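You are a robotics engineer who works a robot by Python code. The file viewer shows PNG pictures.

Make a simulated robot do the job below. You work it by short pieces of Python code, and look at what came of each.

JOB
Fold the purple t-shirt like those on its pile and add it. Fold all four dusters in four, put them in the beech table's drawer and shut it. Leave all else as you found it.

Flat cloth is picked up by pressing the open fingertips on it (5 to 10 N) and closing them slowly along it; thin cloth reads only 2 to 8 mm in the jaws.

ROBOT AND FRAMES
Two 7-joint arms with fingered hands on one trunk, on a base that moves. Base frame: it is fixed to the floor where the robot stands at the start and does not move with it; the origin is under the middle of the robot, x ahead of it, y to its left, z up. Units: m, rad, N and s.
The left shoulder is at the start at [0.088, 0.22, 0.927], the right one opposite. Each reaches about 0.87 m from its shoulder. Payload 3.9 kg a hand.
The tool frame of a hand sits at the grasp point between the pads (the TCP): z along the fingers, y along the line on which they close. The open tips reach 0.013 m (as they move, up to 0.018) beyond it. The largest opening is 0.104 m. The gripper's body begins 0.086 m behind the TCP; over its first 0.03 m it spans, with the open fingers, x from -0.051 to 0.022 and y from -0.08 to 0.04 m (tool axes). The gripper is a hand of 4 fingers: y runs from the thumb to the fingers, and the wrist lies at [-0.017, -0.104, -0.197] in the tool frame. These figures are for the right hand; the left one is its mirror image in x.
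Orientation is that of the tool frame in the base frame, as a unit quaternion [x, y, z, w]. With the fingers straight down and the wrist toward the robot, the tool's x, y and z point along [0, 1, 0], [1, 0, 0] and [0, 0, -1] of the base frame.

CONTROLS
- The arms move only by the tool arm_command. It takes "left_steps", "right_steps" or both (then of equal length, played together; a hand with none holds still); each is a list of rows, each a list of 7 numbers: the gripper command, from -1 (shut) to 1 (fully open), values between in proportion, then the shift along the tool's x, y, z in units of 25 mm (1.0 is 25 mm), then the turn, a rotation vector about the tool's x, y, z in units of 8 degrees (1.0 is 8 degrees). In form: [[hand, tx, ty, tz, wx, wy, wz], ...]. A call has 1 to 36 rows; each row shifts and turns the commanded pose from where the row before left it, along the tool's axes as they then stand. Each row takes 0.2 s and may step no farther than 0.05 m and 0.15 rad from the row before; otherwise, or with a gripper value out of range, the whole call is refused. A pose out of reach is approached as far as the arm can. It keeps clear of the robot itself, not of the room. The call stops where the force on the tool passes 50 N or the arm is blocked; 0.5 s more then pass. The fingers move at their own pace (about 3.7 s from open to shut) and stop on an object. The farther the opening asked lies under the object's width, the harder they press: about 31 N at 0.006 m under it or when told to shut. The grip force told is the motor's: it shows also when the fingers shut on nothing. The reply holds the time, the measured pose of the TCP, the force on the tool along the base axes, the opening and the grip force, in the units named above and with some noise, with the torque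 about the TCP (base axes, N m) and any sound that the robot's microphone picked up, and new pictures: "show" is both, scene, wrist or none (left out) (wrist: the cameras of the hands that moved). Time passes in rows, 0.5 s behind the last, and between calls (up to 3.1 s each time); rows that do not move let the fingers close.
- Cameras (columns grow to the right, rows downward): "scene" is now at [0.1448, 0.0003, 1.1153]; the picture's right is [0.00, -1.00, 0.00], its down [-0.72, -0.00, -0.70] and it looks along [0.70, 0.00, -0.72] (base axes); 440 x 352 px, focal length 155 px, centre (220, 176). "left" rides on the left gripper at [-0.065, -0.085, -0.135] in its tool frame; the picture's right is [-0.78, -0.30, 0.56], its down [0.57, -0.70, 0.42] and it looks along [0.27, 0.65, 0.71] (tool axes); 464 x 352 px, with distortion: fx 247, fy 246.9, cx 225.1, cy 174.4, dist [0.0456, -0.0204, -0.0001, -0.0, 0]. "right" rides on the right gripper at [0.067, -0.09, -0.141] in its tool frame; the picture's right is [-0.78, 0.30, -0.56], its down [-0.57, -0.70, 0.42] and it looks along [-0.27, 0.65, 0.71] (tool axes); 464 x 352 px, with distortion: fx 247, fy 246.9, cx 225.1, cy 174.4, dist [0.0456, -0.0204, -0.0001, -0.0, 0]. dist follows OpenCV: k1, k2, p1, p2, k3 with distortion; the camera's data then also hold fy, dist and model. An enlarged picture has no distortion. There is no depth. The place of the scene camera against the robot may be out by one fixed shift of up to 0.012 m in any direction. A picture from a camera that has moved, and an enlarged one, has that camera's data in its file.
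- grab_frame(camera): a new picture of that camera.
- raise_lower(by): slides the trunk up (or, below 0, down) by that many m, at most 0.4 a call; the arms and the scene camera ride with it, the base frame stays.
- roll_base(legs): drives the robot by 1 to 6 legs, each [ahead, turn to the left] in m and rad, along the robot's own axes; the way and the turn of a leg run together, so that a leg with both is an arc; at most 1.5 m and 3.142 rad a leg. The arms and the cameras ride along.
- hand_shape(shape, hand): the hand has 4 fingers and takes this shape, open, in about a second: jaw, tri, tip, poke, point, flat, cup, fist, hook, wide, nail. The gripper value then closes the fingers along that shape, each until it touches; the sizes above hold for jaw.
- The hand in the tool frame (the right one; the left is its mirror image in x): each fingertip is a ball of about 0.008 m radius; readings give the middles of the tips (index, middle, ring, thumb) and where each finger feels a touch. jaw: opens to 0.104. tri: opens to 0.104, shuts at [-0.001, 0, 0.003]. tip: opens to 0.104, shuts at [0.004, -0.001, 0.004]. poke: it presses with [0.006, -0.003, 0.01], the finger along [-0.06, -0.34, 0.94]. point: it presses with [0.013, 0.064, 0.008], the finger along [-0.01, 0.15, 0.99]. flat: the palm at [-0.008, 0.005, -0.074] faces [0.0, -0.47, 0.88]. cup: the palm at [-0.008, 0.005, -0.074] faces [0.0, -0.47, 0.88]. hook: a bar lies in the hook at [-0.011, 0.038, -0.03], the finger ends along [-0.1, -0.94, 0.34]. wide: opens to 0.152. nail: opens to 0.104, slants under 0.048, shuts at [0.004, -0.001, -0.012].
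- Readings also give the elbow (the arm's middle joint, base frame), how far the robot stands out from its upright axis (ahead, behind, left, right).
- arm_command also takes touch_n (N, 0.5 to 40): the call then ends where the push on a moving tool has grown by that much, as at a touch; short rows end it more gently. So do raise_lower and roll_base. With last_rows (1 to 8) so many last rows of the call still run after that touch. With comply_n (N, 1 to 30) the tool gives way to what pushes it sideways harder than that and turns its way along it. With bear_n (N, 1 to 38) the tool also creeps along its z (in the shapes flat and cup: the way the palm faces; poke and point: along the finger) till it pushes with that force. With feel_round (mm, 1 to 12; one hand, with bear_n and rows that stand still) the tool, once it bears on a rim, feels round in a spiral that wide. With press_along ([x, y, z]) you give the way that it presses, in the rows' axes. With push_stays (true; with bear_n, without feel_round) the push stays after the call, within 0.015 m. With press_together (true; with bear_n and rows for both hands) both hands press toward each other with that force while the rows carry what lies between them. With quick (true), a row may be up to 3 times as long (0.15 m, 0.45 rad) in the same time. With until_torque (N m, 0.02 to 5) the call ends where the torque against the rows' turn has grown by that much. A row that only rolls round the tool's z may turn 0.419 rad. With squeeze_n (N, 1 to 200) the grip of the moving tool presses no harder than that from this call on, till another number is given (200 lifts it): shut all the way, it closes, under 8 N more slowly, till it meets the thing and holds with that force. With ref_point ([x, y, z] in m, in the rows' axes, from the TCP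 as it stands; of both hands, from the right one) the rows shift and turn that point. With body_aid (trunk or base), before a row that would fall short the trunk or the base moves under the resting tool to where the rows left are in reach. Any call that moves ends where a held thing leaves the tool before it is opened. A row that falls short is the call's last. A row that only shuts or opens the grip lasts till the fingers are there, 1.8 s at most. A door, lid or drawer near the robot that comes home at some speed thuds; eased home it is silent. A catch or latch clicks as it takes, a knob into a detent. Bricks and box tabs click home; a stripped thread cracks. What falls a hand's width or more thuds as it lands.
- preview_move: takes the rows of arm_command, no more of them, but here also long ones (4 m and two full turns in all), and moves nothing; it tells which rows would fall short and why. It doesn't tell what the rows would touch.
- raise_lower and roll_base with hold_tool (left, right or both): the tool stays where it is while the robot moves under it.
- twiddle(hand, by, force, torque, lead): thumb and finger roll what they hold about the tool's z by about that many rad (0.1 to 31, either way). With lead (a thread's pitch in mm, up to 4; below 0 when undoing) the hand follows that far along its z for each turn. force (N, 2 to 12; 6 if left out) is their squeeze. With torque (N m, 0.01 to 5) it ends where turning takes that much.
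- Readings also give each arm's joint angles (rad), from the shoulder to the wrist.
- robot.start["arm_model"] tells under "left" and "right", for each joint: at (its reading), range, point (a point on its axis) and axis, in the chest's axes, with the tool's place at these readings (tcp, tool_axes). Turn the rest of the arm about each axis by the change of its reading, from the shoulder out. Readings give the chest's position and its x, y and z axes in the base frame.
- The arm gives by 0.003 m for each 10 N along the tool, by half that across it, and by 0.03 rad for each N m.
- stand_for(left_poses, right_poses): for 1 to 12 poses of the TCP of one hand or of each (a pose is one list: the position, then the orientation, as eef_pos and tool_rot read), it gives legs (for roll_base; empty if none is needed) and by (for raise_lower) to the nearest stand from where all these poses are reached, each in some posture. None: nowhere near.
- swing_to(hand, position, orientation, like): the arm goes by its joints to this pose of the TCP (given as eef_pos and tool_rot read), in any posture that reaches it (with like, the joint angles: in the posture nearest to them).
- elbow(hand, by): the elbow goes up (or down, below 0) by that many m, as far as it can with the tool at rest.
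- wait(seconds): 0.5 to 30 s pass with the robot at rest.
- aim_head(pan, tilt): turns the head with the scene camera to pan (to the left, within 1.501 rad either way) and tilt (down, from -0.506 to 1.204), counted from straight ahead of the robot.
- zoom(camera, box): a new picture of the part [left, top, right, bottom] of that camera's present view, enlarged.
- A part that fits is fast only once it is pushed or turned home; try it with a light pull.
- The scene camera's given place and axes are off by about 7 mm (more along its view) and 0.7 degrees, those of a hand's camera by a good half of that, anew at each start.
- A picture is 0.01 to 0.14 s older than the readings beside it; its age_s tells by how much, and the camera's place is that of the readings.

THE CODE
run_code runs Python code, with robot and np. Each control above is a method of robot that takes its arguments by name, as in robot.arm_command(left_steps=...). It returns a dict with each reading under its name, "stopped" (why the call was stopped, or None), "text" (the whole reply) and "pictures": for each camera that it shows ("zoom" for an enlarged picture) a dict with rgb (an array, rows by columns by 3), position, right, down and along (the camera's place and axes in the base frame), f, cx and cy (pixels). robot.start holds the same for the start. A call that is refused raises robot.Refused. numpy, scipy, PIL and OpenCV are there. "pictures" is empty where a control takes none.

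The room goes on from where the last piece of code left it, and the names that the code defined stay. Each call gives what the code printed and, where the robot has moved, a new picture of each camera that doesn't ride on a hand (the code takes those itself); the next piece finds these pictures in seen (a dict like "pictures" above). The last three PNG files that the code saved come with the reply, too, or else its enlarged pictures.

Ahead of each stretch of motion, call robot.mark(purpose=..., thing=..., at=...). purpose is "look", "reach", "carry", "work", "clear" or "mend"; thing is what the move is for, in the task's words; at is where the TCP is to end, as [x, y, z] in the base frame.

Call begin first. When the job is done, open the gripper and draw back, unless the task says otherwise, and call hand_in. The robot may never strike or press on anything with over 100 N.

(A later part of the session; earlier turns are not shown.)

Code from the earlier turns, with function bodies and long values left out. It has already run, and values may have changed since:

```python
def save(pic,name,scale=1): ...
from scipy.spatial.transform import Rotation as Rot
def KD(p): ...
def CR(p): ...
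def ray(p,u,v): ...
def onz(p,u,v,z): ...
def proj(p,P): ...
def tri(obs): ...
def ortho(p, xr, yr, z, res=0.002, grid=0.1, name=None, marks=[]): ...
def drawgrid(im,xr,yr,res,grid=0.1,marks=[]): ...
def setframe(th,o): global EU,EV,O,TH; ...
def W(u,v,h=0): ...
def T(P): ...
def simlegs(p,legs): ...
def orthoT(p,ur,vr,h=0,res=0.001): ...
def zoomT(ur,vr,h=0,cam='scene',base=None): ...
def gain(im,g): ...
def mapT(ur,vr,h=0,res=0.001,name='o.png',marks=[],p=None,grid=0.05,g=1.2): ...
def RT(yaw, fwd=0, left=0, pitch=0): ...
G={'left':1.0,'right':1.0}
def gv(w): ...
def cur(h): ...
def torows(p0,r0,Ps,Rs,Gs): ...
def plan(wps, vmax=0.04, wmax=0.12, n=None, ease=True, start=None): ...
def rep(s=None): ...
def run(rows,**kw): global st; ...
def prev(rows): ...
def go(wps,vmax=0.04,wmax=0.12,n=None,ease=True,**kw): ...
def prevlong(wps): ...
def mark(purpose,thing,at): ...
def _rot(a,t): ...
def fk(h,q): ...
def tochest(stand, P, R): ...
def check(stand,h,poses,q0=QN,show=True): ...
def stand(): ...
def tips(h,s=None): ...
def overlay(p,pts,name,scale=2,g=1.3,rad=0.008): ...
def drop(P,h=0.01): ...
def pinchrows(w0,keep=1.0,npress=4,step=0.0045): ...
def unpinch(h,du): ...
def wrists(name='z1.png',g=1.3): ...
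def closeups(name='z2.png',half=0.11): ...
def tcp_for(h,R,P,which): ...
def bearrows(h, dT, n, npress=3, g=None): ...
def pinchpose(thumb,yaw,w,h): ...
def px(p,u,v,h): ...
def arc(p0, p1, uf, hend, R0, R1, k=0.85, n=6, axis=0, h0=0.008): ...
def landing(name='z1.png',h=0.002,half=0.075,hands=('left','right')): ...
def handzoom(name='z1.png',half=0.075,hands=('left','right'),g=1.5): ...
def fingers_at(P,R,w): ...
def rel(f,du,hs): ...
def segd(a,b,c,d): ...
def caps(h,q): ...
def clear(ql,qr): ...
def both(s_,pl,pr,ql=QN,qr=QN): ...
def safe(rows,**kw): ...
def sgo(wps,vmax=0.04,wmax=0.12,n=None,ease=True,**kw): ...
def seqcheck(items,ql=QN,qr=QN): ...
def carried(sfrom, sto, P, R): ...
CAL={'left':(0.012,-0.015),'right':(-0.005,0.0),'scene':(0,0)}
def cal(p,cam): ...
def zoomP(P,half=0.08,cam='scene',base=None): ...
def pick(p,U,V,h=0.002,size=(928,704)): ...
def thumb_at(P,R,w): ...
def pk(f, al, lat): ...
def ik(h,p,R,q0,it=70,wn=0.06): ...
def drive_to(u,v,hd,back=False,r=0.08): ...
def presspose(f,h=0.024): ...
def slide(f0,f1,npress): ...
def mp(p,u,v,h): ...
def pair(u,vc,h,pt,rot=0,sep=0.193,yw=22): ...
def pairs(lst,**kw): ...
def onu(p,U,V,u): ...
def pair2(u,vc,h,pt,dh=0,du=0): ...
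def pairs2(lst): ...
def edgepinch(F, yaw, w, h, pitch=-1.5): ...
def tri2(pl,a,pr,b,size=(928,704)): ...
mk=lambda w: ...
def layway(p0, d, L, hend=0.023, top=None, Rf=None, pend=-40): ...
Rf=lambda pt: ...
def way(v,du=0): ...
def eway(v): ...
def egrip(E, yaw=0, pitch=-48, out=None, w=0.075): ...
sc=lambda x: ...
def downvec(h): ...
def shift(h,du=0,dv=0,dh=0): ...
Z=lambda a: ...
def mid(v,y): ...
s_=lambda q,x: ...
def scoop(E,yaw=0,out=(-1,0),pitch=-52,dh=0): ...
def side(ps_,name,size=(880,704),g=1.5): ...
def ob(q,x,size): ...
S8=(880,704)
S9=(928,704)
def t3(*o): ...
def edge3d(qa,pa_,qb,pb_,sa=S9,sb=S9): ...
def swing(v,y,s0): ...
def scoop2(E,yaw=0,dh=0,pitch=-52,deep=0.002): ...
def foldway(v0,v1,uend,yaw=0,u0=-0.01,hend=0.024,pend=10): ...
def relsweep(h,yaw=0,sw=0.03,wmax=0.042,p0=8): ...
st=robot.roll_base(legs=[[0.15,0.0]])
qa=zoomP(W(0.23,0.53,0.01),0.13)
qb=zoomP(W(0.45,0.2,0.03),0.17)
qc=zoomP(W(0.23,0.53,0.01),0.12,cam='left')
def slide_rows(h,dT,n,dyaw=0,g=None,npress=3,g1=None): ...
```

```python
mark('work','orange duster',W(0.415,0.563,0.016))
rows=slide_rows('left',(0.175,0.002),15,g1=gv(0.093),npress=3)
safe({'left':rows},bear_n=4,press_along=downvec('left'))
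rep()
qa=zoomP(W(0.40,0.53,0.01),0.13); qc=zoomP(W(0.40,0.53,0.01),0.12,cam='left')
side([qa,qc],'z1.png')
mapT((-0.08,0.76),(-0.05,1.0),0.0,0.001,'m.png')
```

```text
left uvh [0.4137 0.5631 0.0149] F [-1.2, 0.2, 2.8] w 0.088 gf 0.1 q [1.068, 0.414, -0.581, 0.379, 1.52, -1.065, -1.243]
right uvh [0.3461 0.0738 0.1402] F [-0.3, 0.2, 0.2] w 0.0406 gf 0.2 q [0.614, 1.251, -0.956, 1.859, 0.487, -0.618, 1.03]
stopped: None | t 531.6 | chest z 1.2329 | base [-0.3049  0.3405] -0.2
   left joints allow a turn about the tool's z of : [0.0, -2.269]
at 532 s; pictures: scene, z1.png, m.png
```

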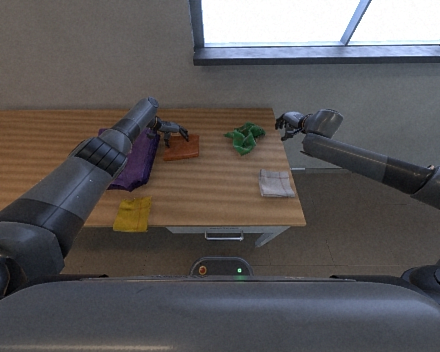

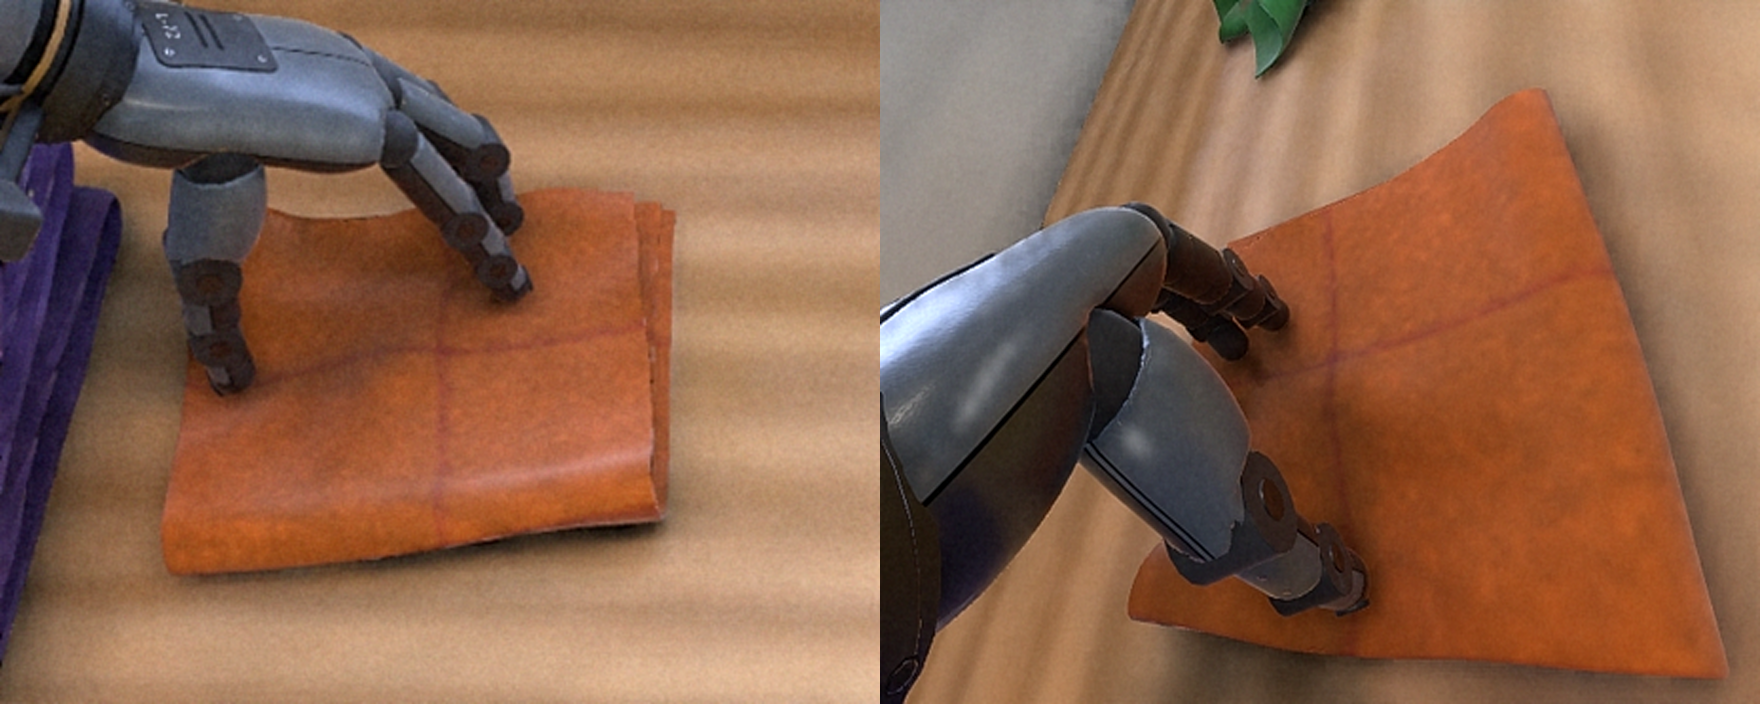

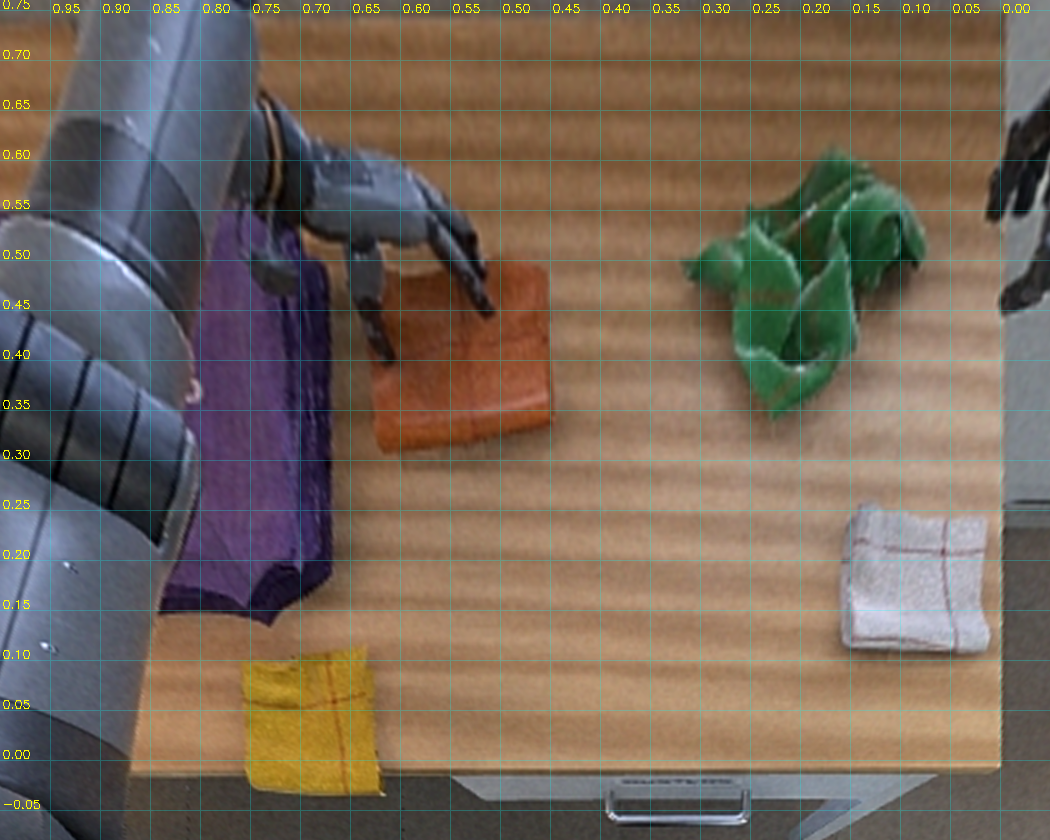

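```python
C=W(0.49,0.295,0.015)
qs=zoomP(C,0.06); 
try:
    ql=zoomP(C,0.07,cam='left')
except Exception as e: print(e); ql=None
qr=zoomP(C,0.06,cam='right')
side([qs,qr],'z1.png',S9)
wrists('z2.png')
if ql: side([ql],'z3.png',S9)
```

```text
at 532 s; pictures: z1.png, z2.png, z3.png
```

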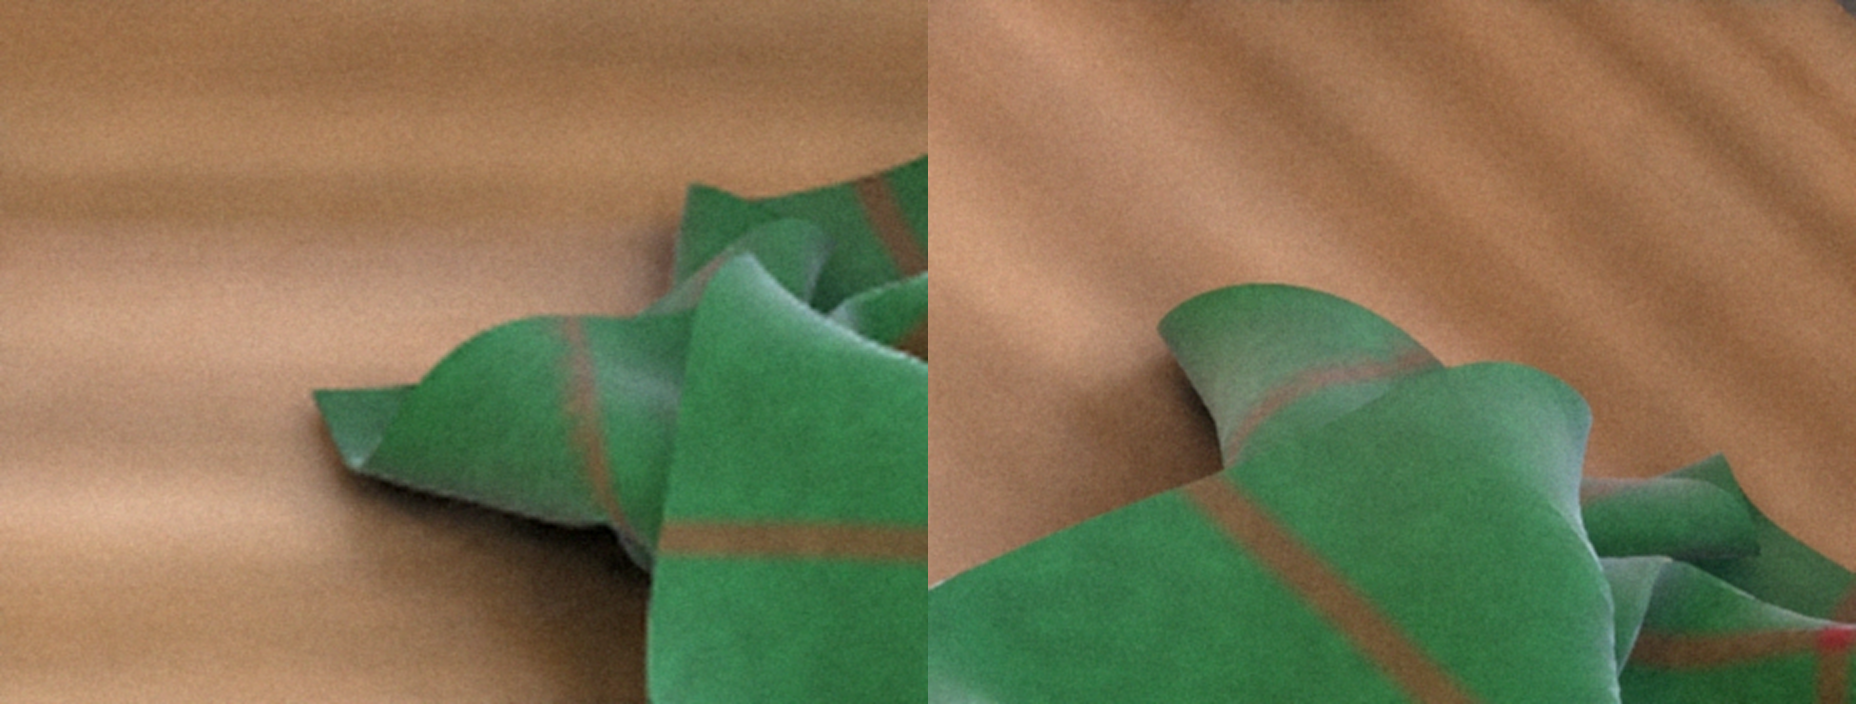

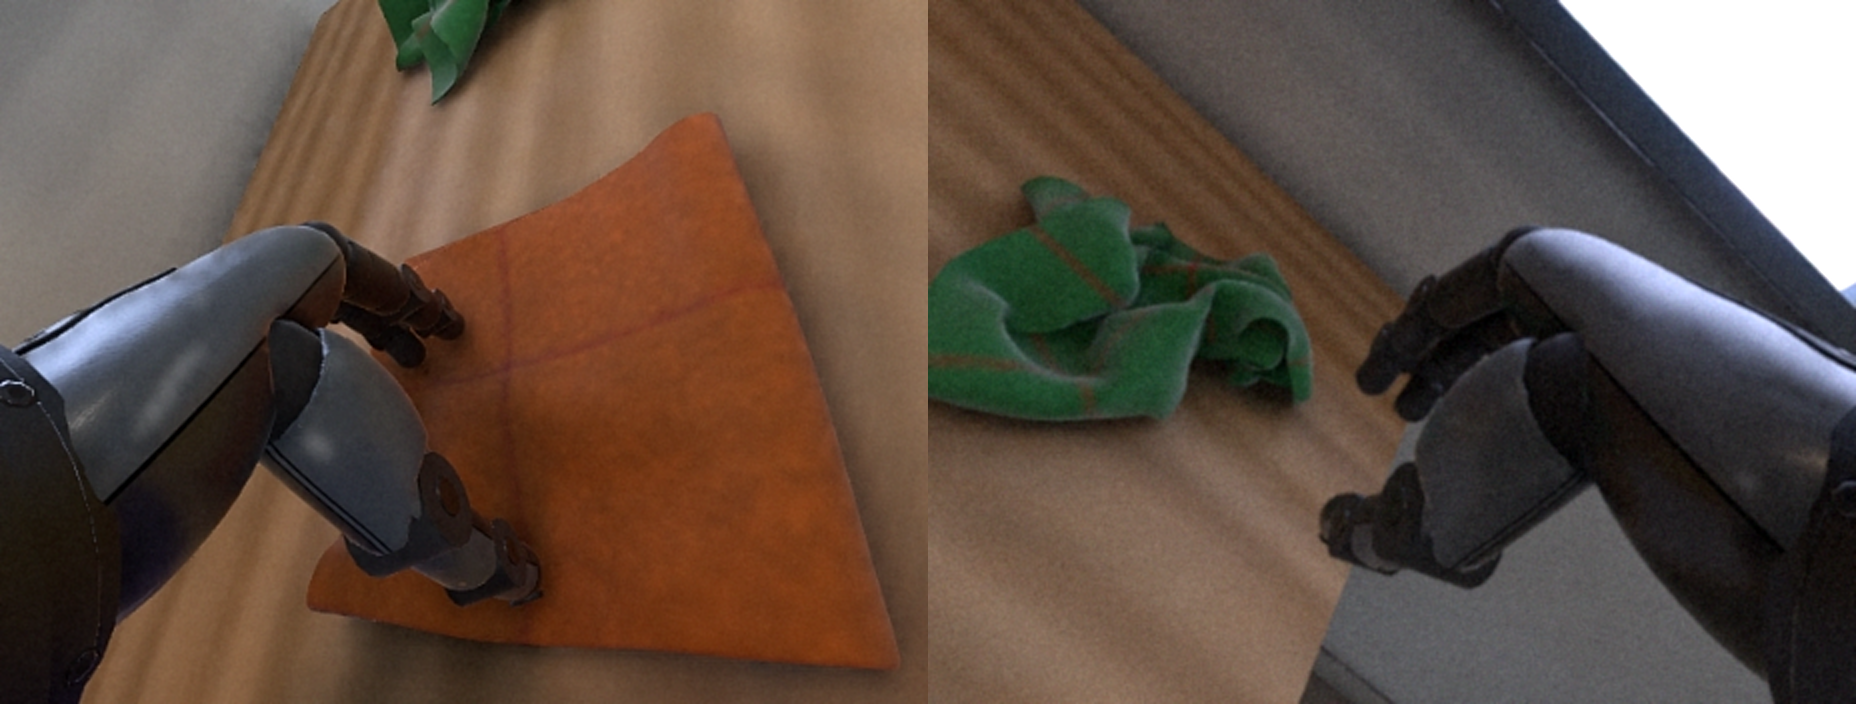

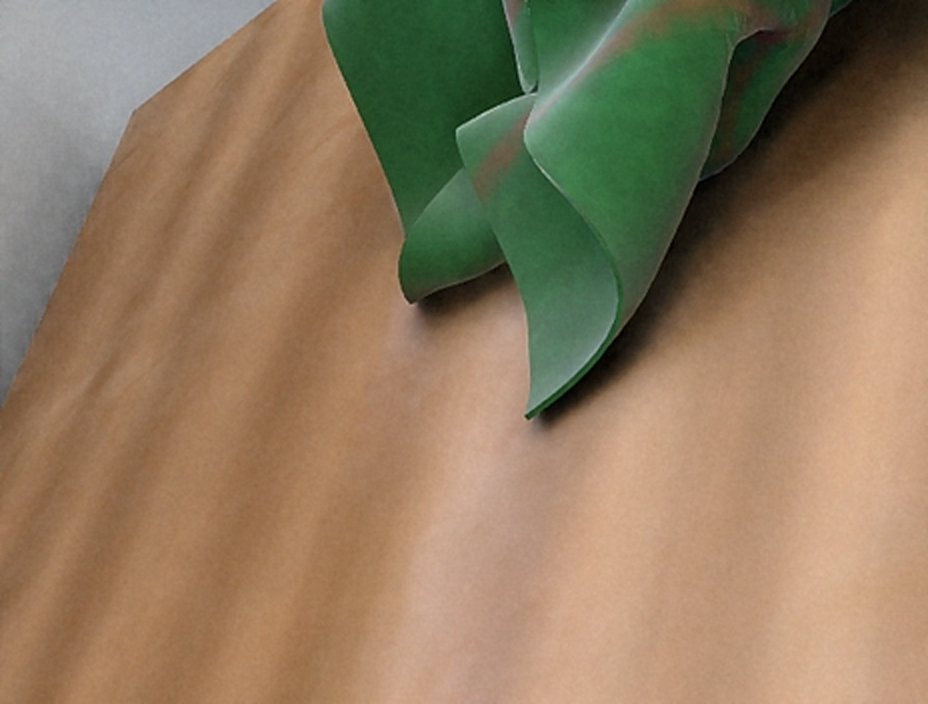

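```python
print('tip',t3((qs,(315,390),S9),(ql,(528,418),S9)))
print('curling edge (right cam vs scene)')
Eg=edge3d(qr,[(232,325),(255,300),(290,286),(340,284),(400,296),(460,325),(510,362)],qs,[(315,390),(335,440),(358,470),(390,430),(420,380),(450,348),(480,330),(520,318),(560,315),(640,315)])
print('curling edge (left cam vs scene)')
Eg2=edge3d(qs,[(335,440),(358,470),(390,430),(420,380),(450,348),(480,330),(520,318),(560,315)],ql,[(528,418),(560,392),(590,365),(610,335),(617,300),(612,262),(600,235),(570,198),(545,170),(525,135),(535,95)])
print('low edge')
Eg3=edge3d(qs,[(350,389),(410,385)],ql,[(528,418),(530,370),(527,320),(515,275),(495,230),(475,185),(457,130)])
print('far corner',t3((qs,(692,185),S9),(qr,(793,455),S9)))
```

```text
tip (array([ 0.4961,  0.3196, -0.0029]), [0.0059, 0.0059])
curling edge (right cam vs scene)
(232, 325) [0.467  0.3133 0.0117] 0.0013 [358. 470.]
(255, 300) [0.4715 0.3152 0.0128] 0.0 [346. 454.]
(290, 286) [0.4814 0.318  0.011 ] 0.0 [328. 423.]
(340, 284) [0.4945 0.3199 0.0066] 0.0001 [315. 390.]
(400, 296) [0.4813 0.3006 0.0247] 0.0 [437. 362.]
(460, 325) [0.4918 0.2968 0.0194] 0.0 [457. 344.]
(510, 362) [0.5039 0.2942 0.0102] 0.0 [469. 337.]
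curling edge (left cam vs scene)
(335, 440) [0.4617 0.3174 0.0251] 0.0 [556. 183.]
(358, 470) [ 0.4928  0.3124 -0.0105] 0.0 [541. 407.]
(390, 430) [0.4666 0.3084 0.0229] 0.0 [550. 176.]
(420, 380) [0.4695 0.3037 0.0295] 0.0013 [526. 136.]
(450, 348) [0.4737 0.2987 0.0295] 0.0037 [525. 135.]
(480, 330) [0.4772 0.2937 0.0286] 0.0051 [525. 135.]
(520, 318) [0.4812 0.287  0.0266] 0.0059 [525. 135.]
(560, 315) [0.4847 0.2802 0.0241] 0.006 [525. 135.]
low edge
(350, 389) [0.4777 0.3147 0.0219] 0.0 [497. 235.]
(410, 385) [0.4833 0.3047 0.0177] 0.0 [497. 235.]
far corner (array([0.5335, 0.2561, 0.0159]), [0.0022, 0.0022])
at 532 s; pictures: none, as the robot has not moved
```

```python
print(pick(ql,528,418,0.002),pick(qs,315,390,0.002))
for yaw,pt in [(-25,0),(-25,-5),(-25,-8),(-25,-12),(-15,-8)]:
    R=RT(yaw,pitch=pt)
    wps={'left':[(shift('left',-0.004,-0.005,0.035),None,None),(W(0.45,0.42,0.085),RT(-42,pitch=pt),gv(0.06)),(W(0.482,0.312,0.06),R,gv(0.046)),(W(0.484,0.309,0.012),R,gv(0.046))]}
    print(yaw,pt,prev(plan(wps))[:260])
print({k:st[k] for k in st if 'stand' in k or 'out' in k})
```

```text
[0.4812 0.3371 0.002 ] [0.4995 0.3198 0.002 ]
-25 0 left hand would fall short: row 9, 10, 11, 12 (row 9: the arm is stretched; short by 0.028 m and 0.07 rad; the last pose is in reach with the trunk moved by -0.15 m; with body_aid the robot looks for a place from which the rows are in reach)
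left fingertips at
-25 -5 left hand would fall short: row 10, 11, 12 (row 10: the arm is stretched; short by 0.02 m and 0.07 rad; the last pose is in reach with the trunk moved by -0.1 m; with body_aid the robot looks for a place from which the rows are in reach)
left fingertips at the
-25 -8 left hand would fall short: row 10, 11, 12 (row 10: the arm is stretched; short by 0.008 m and 0.035 rad; the last pose is in reach with the trunk moved by -0.1 m; with body_aid the robot looks for a place from which the rows are in reach)
left fingertips at t
-25 -12 left hand would fall short: row 11, 12 (row 11: the arm is stretched; short by 0.016 m and 0.0 rad; the last pose is in reach with the trunk moved by -0.05 m; with body_aid the robot looks for a place from which the rows are in reach)
left fingertips at the la
-15 -8 left hand would fall short: row 12, 13 (row 12: the arm is stretched; short by 0.02 m and 0.0 rad; the last pose is in reach with the trunk moved by -0.05 m; with body_aid the robot looks for a place from which the rows are in reach)
left fingertips at the las
{"left joints allow a turn about the tool's z of": [0.0, -2.269], 'stands out': [0.79, 0.24, 0.38, 0.54]}
at 532 s; pictures: scene
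```

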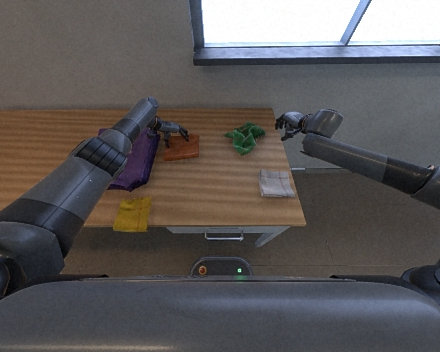

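```python
print('table corner left cam',pick(ql,133,110,0.0))
pl=cal(robot.grab_frame(camera='left')['pictures']['left'],'left')
print('full pic: tip',pick(pl,434,104,0.002),'orange near-right',pick(pl,712,115,0.015),'near-left',pick(pl,897,665,0.01),'far-left',pick(pl,308,607,0.012))
print('scene orange near-right',pick(qa,665,518,0.015,S8),'near-left',pick(qa,168,570,0.01,S8))
qt=zoomP(W(0.72,0.02,0),0.08); side([qt],'z1.png',S9)
print(CAL, ql['rgb'].shape, ql['f'],ql['cx'],ql['cy'], T(ql['position']))
```

```text
table corner left cam [0.7088 0.043  0.    ]
full pic: tip [0.4796 0.3375 0.002 ] orange near-right [0.3274 0.4549 0.015 ] near-left [0.3083 0.6083 0.01  ] far-left [0.469  0.6215 0.012 ]
scene orange near-right [0.3206 0.4427 0.015 ] near-left [0.3017 0.6147 0.01  ]
{'left': (0.012, -0.015), 'right': (-0.005, 0.0), 'scene': (0, 0)} (354, 464, 3) 889.4 296.3 645.6 [0.3124 0.6095 0.1466]
at 532 s; pictures: z1.png
```

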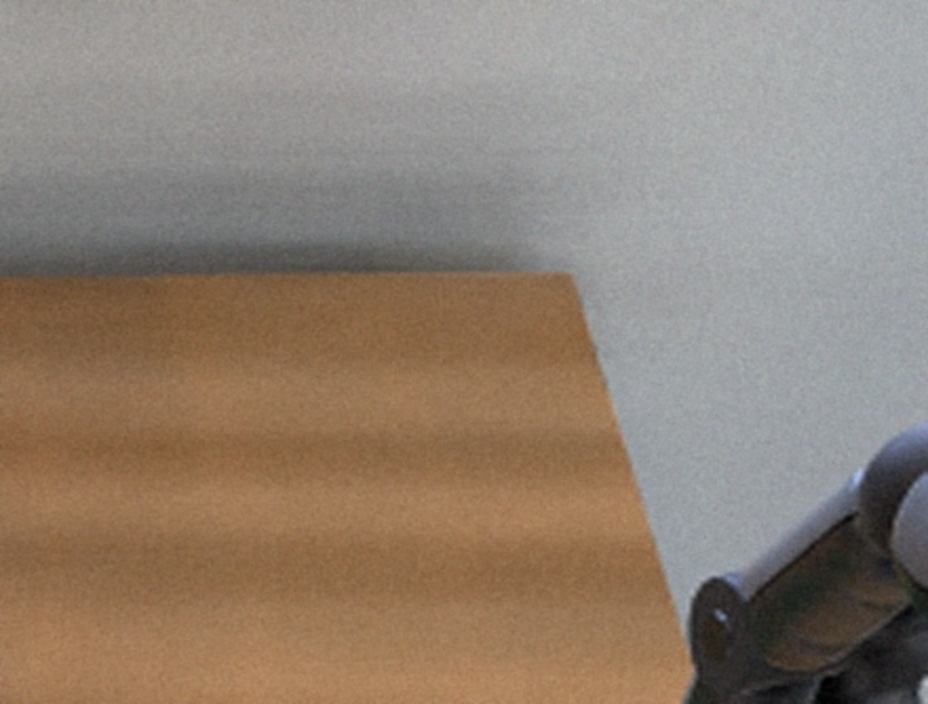

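```python
ql0=st['left_joint angles']; qr0=st['right_joint angles']
print(st['chest position'])
for ub in (-0.305,-0.27,-0.255):
    print(ub)
    try:
        check((ub,0.3405,0,1.233),'left',[(W(0.482,0.312,0.06),RT(-25,pitch=-3)),(W(0.484,0.309,0.010),RT(-25,pitch=-3))],ql0)
    except Exception as e: print(e)
```

```text
[0.2409, 0.0389, 1.2329]
-0.305
   l [0.48 0.31 0.06] err 0.012 q [ 1.34  0.04 -1.58  0.36  1.5  -0.51  0.27] margin 0.33 j4 elbow [ 0.35  0.14 -0.07]
   l [0.48 0.31 0.01] err 0.029 q [ 1.3   0.05 -1.8   0.42  1.53 -0.36  0.43] margin 0.39 j4 elbow [ 0.35  0.15 -0.09]
-0.27
   l [0.48 0.31 0.06] err 0.000 q [ 1.02  0.02 -0.64  0.67  0.49 -0.8   0.24] margin 0.42 j2 elbow [ 0.33  0.16 -0.14]
   l [0.48 0.31 0.01] err 0.002 q [ 1.22 -0.01 -1.4   0.34  1.24 -0.48  0.3 ] margin 0.31 j4 elbow [ 0.34  0.13 -0.1 ]
-0.255
   l [0.48 0.31 0.06] err 0.000 q [ 0.93  0.06 -0.64  0.83  0.43 -0.86  0.29] margin 0.46 j2 elbow [ 0.32  0.18 -0.16]
   l [0.48 0.31 0.01] err 0.000 q [ 0.99 -0.05 -0.61  0.54  0.44 -0.68  0.22] margin 0.35 j2 elbow [ 0.32  0.15 -0.14]
at 532 s; pictures: none, as the robot has not moved
```

```python
mark('reach','green duster',W(0.484,0.309,0.012))
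Rg=RT(-25,pitch=-3)
ok=sgo({'left':[(shift('left',-0.004,-0.004,0.035),None,None),(W(0.42,0.44,0.085),RT(-42,pitch=-3),gv(0.062)),(W(0.428,0.316,0.068),Rg,gv(0.046))]})
if ok:
    st=robot.roll_base(legs=[[0.05,0.0]])
rep()
C=W(0.485,0.305,0.012)
qs=zoomP(C,0.07); ql=zoomP(C,0.06,cam='left')
side([qs,ql],'z1.png',S9)
```

```text
left uvh [0.481  0.3151 0.064 ] F [-0.2, 0.4, 0.0] w 0.0461 gf 0.0 q [0.955, 0.182, -0.829, 0.941, 0.555, -0.862, 0.41]
right uvh [0.3993 0.0733 0.1373] F [-0.3, 0.8, -0.2] w 0.041 gf 0.0 q [0.616, 1.251, -0.956, 1.857, 0.49, -0.618, 1.028]
stopped: None | t 536.2 | chest z 1.2324 | base [-0.2543  0.3373] -0.3
at 536 s; pictures: scene, z1.png
```

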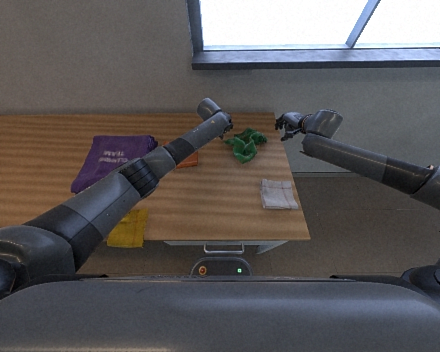

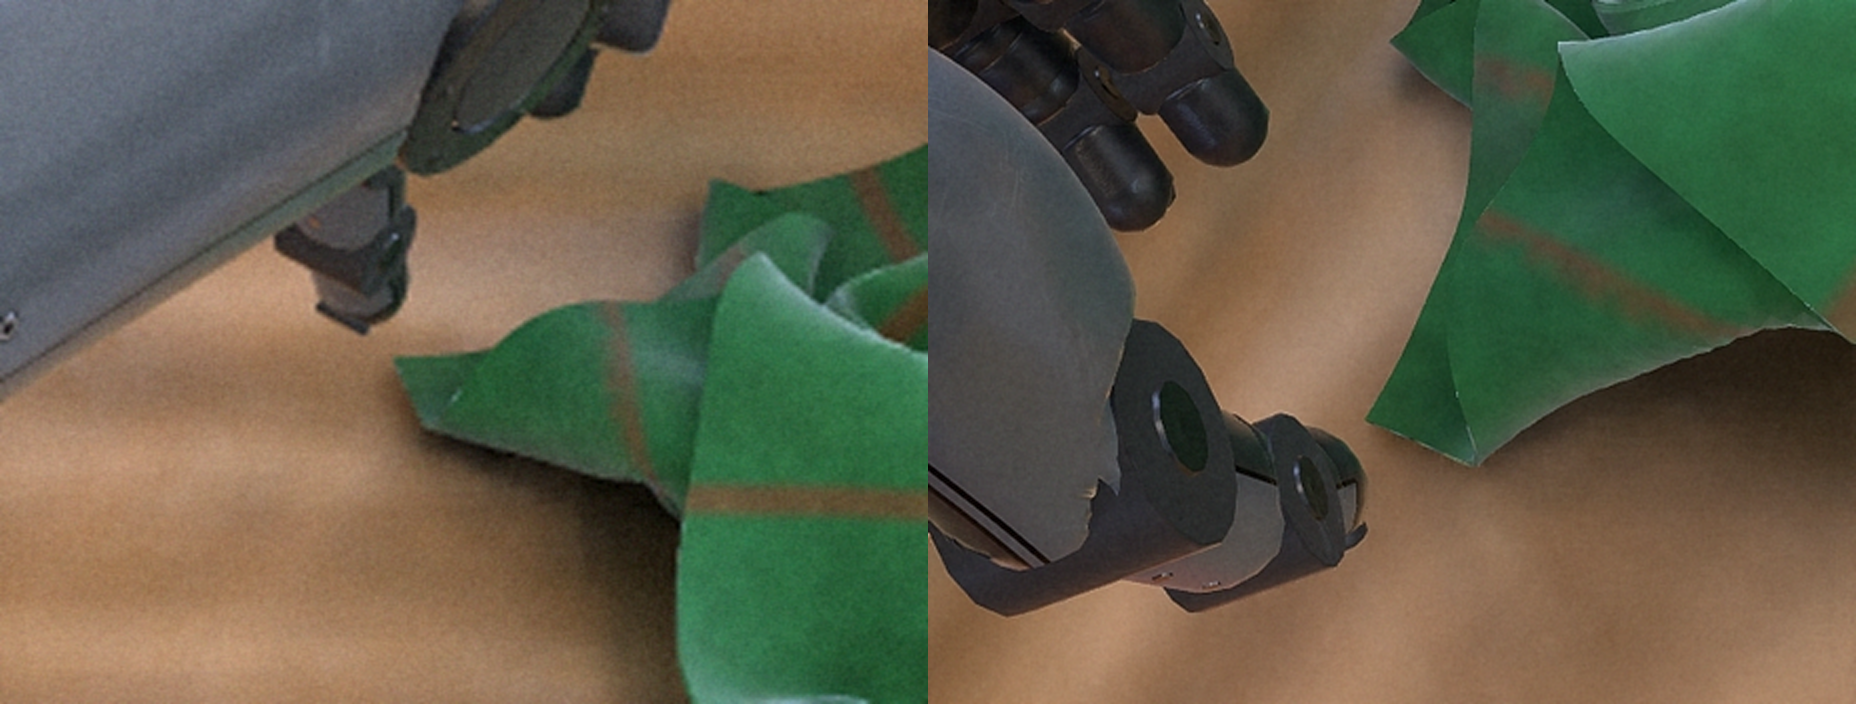

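```python
for h_ in (-0.006,0.0,0.006):
    print(h_,'tip L',pick(ql,440,420,h_),'scene',pick(qs,395,357,h_,S9))
print('tip',t3((qs,(395,357),S9),(ql,(440,420),S9)))
print('wrap',t3((qs,(425,428),S9),(ql,(548,463),S9)))
print('stripe at edge',t3((qs,(610,302),S9),(ql,(552,215),S9)))
print('flap corner',t3((qs,(760,253),S9),(ql,(630,42),S9)))
for h_ in (0.004,0.012,0.02): print(h_,'wrap L',pick(ql,548,463,h_),'wall',pick(ql,640,405,h_),pick(ql,800,335,h_),'low edge',pick(ql,500,310,h_),pick(ql,540,200,h_))
print([T(x) for x in tips('left')])
print('thumb tri',t3((qs,(372,300),S9),(ql,(395,470),S9)))
```

```text
-0.006 tip L [ 0.4939  0.3222 -0.006 ] scene [ 0.5059  0.3203 -0.006 ]
0.0 tip L [0.4901 0.3214 0.    ] scene [0.4998 0.3204 0.    ]
0.006 tip L [0.4864 0.3206 0.006 ] scene [0.4937 0.3206 0.006 ]
tip (array([0.478 , 0.3199, 0.0206]), [0.0013, 0.0013])
wrap (array([0.4593, 0.3143, 0.0197]), [0.0013, 0.0013])
stripe at edge (array([0.4628, 0.2831, 0.0511]), [0.0011, 0.0011])
flap corner (array([0.4639, 0.2577, 0.0606]), [0.003, 0.003])
0.004 wrap L [0.4669 0.3146 0.004 ] wall [0.46   0.2982 0.004 ] [0.4462 0.2754 0.004 ] low edge [0.4908 0.2993 0.004 ] [0.4974 0.279  0.004 ]
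0.012 wrap L [0.4628 0.3138 0.012 ] wall [0.4562 0.2981 0.012 ] [0.443  0.2763 0.012 ] low edge [0.4856 0.2992 0.012 ] [0.492  0.2797 0.012 ]
0.02 wrap L [0.4587 0.313  0.02  ] wall [0.4524 0.298  0.02  ] [0.4397 0.2772 0.02  ] low edge [0.4805 0.299  0.02  ] [0.4866 0.2805 0.02  ]
[array([0.5046, 0.292 , 0.0619]), array([0.5136, 0.3117, 0.0612]), array([0.5224, 0.3316, 0.064 ]), array([0.4521, 0.3289, 0.0596])]
thumb tri (array([0.4586, 0.3246, 0.0543]), [0.0017, 0.0017])
at 536 s; pictures: none, as the robot has not moved
```

```python
Rg=RT(-15,pitch=-2)
ok=sgo({'left':[(W(0.477,0.309,0.035),Rg,gv(0.05)),(W(0.477,0.308,0.018),Rg,gv(0.05))]},vmax=0.015)
if ok: sgo({'left':[(W(0.477,0.308,0.003),Rg,gv(0.05))]},n=4,ease=False,touch_n=2)
rep(); print([T(x) for x in tips('left')])
qs=zoomP(C,0.06); ql=zoomP(C,0.05,cam='left')
side([qs,ql],'z1.png',S9)
```

```text
left uvh [0.4761 0.3076 0.0147] F [-0.4, 0.3, 0.3] w 0.0496 gf 0.1 q [0.956, 0.052, -0.867, 0.71, 0.384, -0.771, 0.654]
right uvh [0.3965 0.0735 0.139 ] F [-0.1, -0.4, 0.1] w 0.041 gf 0.0 q [0.616, 1.251, -0.956, 1.857, 0.487, -0.618, 1.03]
stopped: stopped in row 3 (left hand): the force on the tool changed by as much as was asked; the commanded pose now lies on the row's line, as far along as the tool got | t 539.0 | chest z 1.2324 | base [-0.2546  0.3372] -0.3
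   left joints allow a turn about the tool's z of : [0.524, -0.524]
   stopped in row 3 (left hand) : the force on the tool changed by as much as was asked; the commanded pose now lies on the row's line, as far along as the tool got
[array([0.5042, 0.2902, 0.0117]), array([0.511 , 0.3097, 0.0117]), array([0.5155, 0.33  , 0.0154]), array([0.443 , 0.316 , 0.0105])]
at 539 s; pictures: scene, z1.png
```

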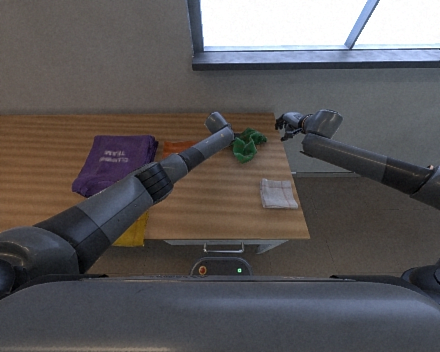

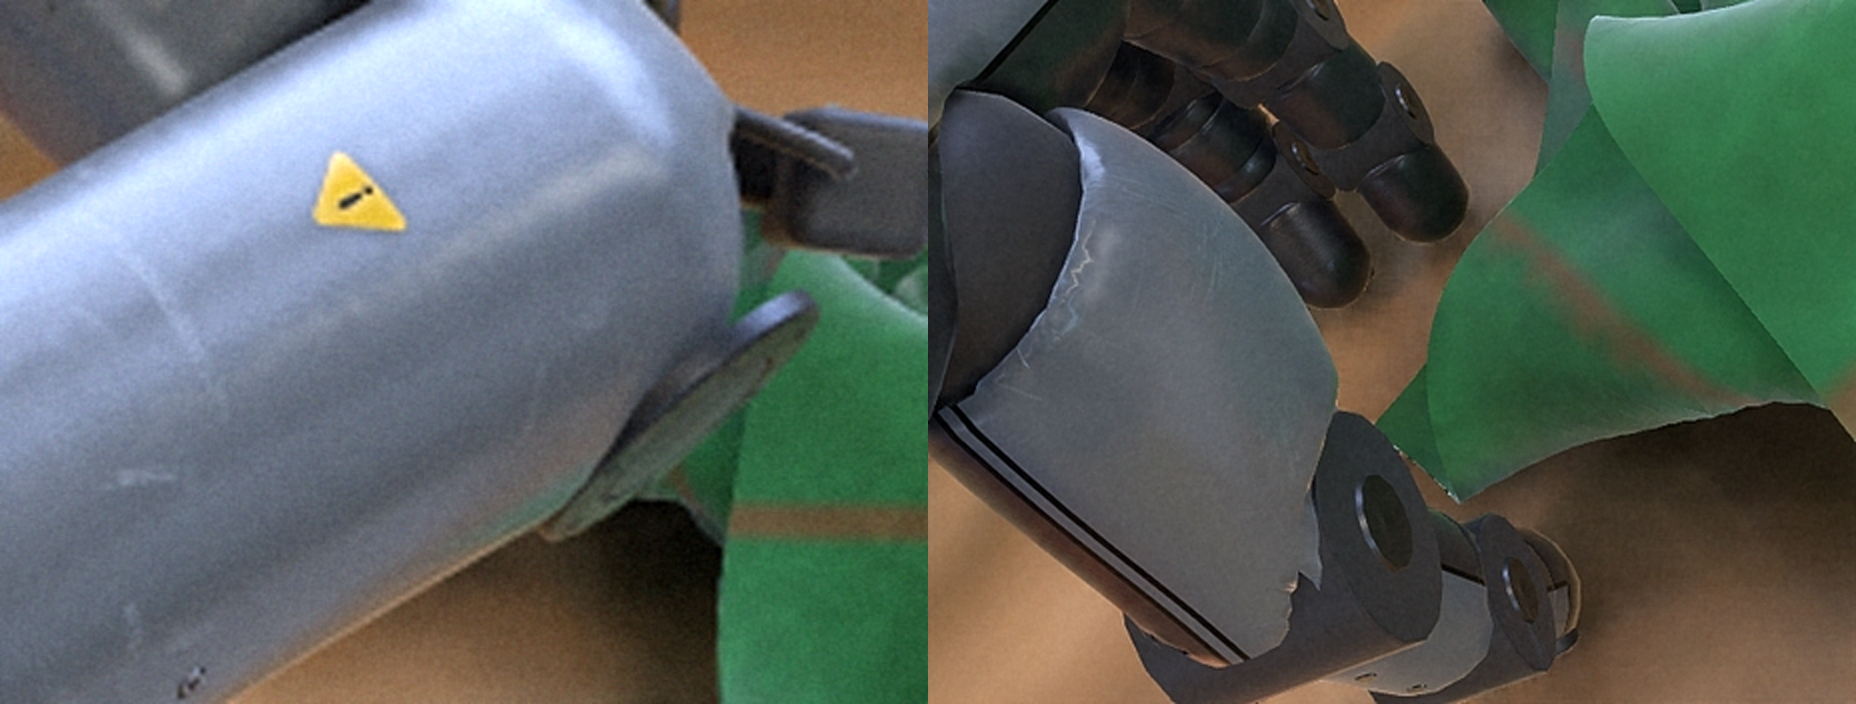

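```python
p,R=cur('left')
rows=plan({'left':[(shift('left',0.0,-0.004,0.0),R,gv(0.026)),(shift('left',0.0,-0.005,-0.0005),R,-1)]},n=9,ease=False)
rows['left']+=[[-1,0,0,0,0,0,0]]*2
run(rows,squeeze_n=13)
rep(); print([T(x) for x in tips('left')], st.get('left_touch'))
ql=zoomP(cur('left')[0],0.05,cam='left')
try:
    qr=zoomP(cur('left')[0],0.08,cam='right'); side([ql,qr],'z1.png',S9)
except Exception as e: side([ql],'z1.png',S9)
```

```text
left uvh [0.4759 0.3026 0.0144] F [-0.4, 0.0, 0.5] w 0.008 gf 13.0 q [0.967, 0.037, -0.871, 0.688, 0.38, -0.763, 0.661]
right uvh [0.3965 0.0734 0.1392] F [-0.1, -0.3, 0.0] w 0.041 gf 0.1 q [0.616, 1.251, -0.956, 1.857, 0.487, -0.618, 1.03]
stopped: None | t 542.6 | chest z 1.2325 | base [-0.2546  0.3372] -0.3
   right_mean force : [-0.07, -0.31, 0.05]
   left joints allow a turn about the tool's z of : [0.524, -0.524]
   left_mean force : [-0.52, 0.19, 0.59]
[array([0.4849, 0.2918, 0.0116]), array([0.4871, 0.3114, 0.0127]), array([0.4915, 0.3299, 0.0138]), array([0.4724, 0.3024, 0.0145])] None
at 543 s; pictures: scene, z1.png
```

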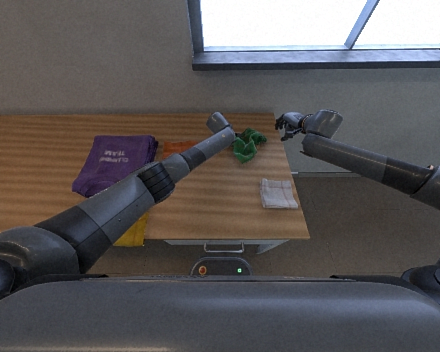

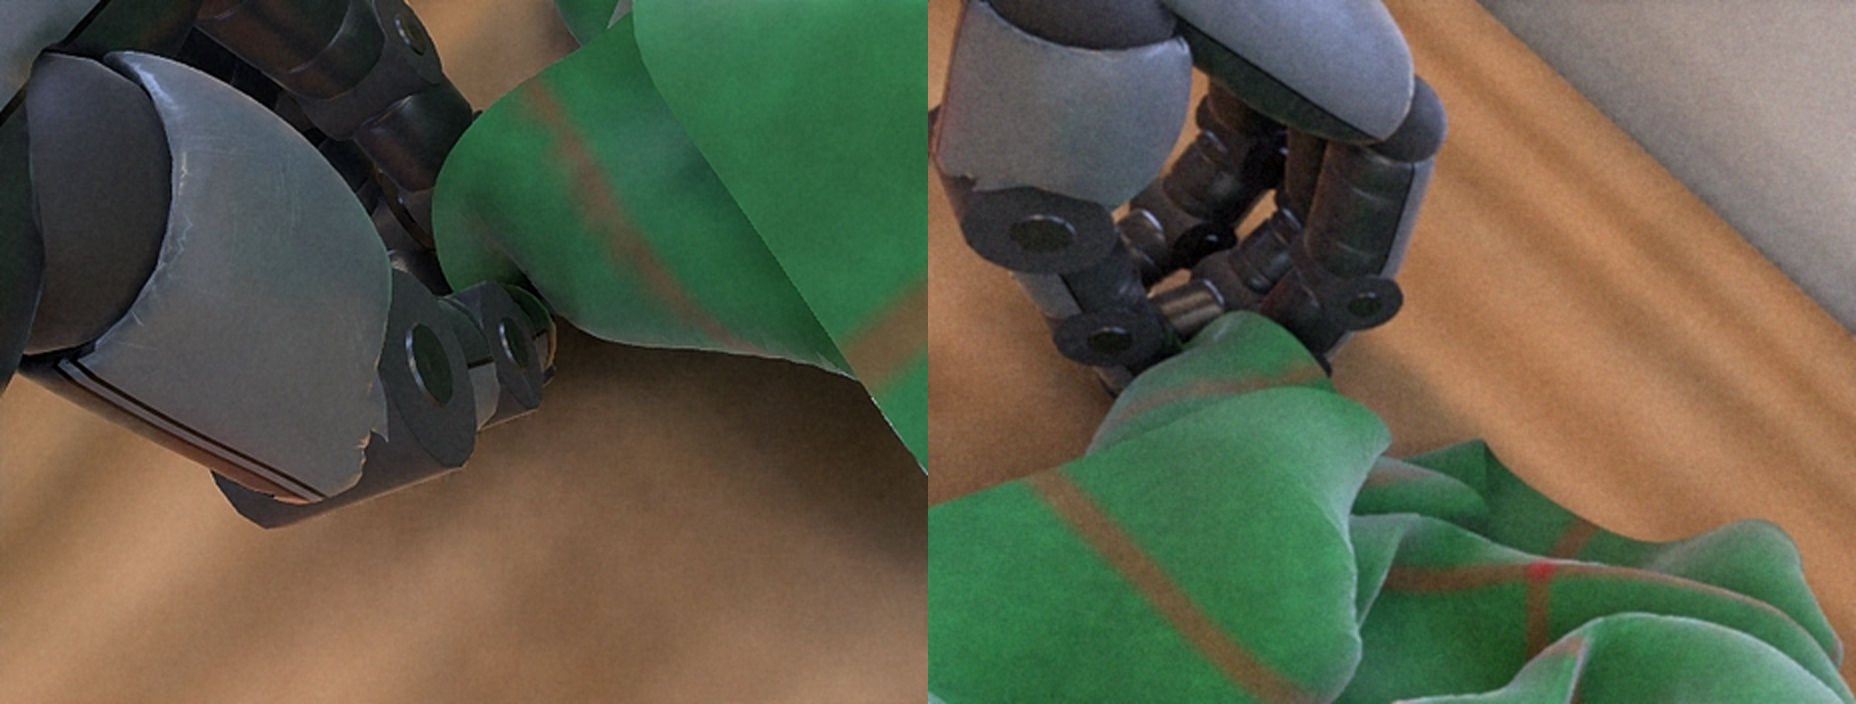

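```python
wps={'left':[(W(0.468,0.298,0.09),RT(-15,pitch=-8),-1),(W(0.43,0.285,0.27),RT(-15,pitch=-28),-1),(W(0.35,0.32,0.445),RT(-15,pitch=-50),-1)]}
mark('carry','green duster',wps['left'][-1][0])
sgo(wps,vmax=0.025)
st=robot.wait(seconds=0.8)
rep()
qs=zoomP(W(0.35,0.32,0.24),0.27)
try:
    qr=zoomP(W(0.35,0.32,0.15),0.2,cam='right'); side([qs,qr],'z1.png',S9)
except Exception as e: print(e); side([qs],'z1.png',S9)
wrists('z2.png')
```

```text
left uvh [0.3519 0.3189 0.445 ] F [-0.4, -0.6, 0.2] w 0.0067 gf 13.1 q [0.785, 0.429, -0.675, 2.11, -0.175, -1.229, 0.89]
right uvh [0.3966 0.0734 0.1391] F [-0.2, -0.5, 0.0] w 0.041 gf 0.0 q [0.616, 1.251, -0.956, 1.857, 0.487, -0.618, 1.03]
stopped: None | t 548.4 | chest z 1.2324 | base [-0.2546  0.3372] -0.3
   right_mean force : [-0.22, -0.51, 0.03]
   left_mean force : [-0.4, -0.5, 0.23]
-9404 is not a number from 0 to 464
at 551 s; pictures: scene, z1.png, z2.png
```

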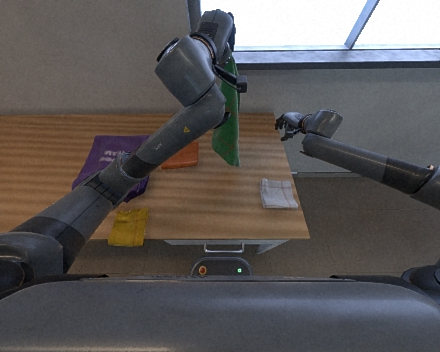

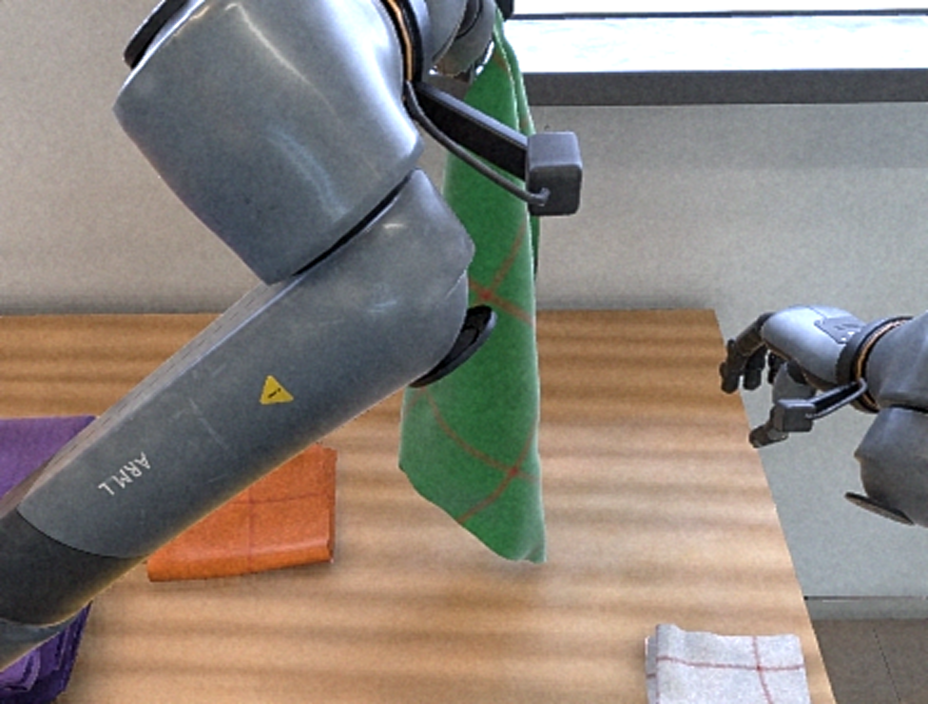

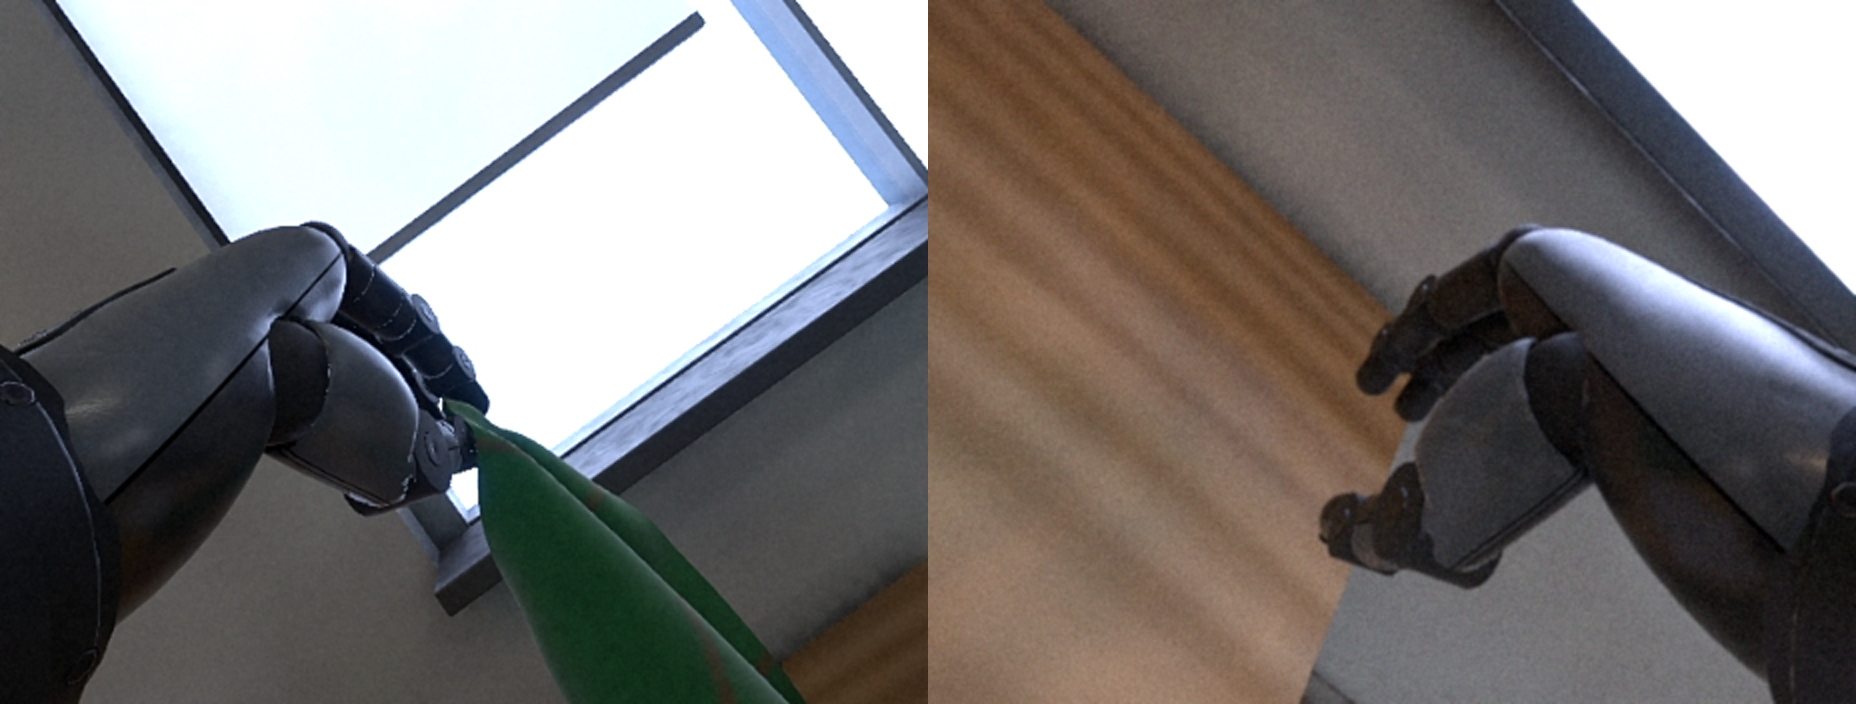

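```python
q1=zoomP(W(0.35,0.30,0.15),0.15); q2=zoomP(W(0.35,0.30,0.36),0.11)
side([q1,q2],'z1.png',S9,g=1.8)
q3=zoomP(cur('left')[0]+np.array([0,0,-0.01]),0.04,cam='left'); q4=zoomP(W(0.36,0.31,0.37),0.08,cam='left')
side([q3,q4],'z2.png',S9,g=2.5)
print(T(q1['position']))
```

```text
[-0.124   0.3379  0.6113]
at 551 s; pictures: z1.png, z2.png
```

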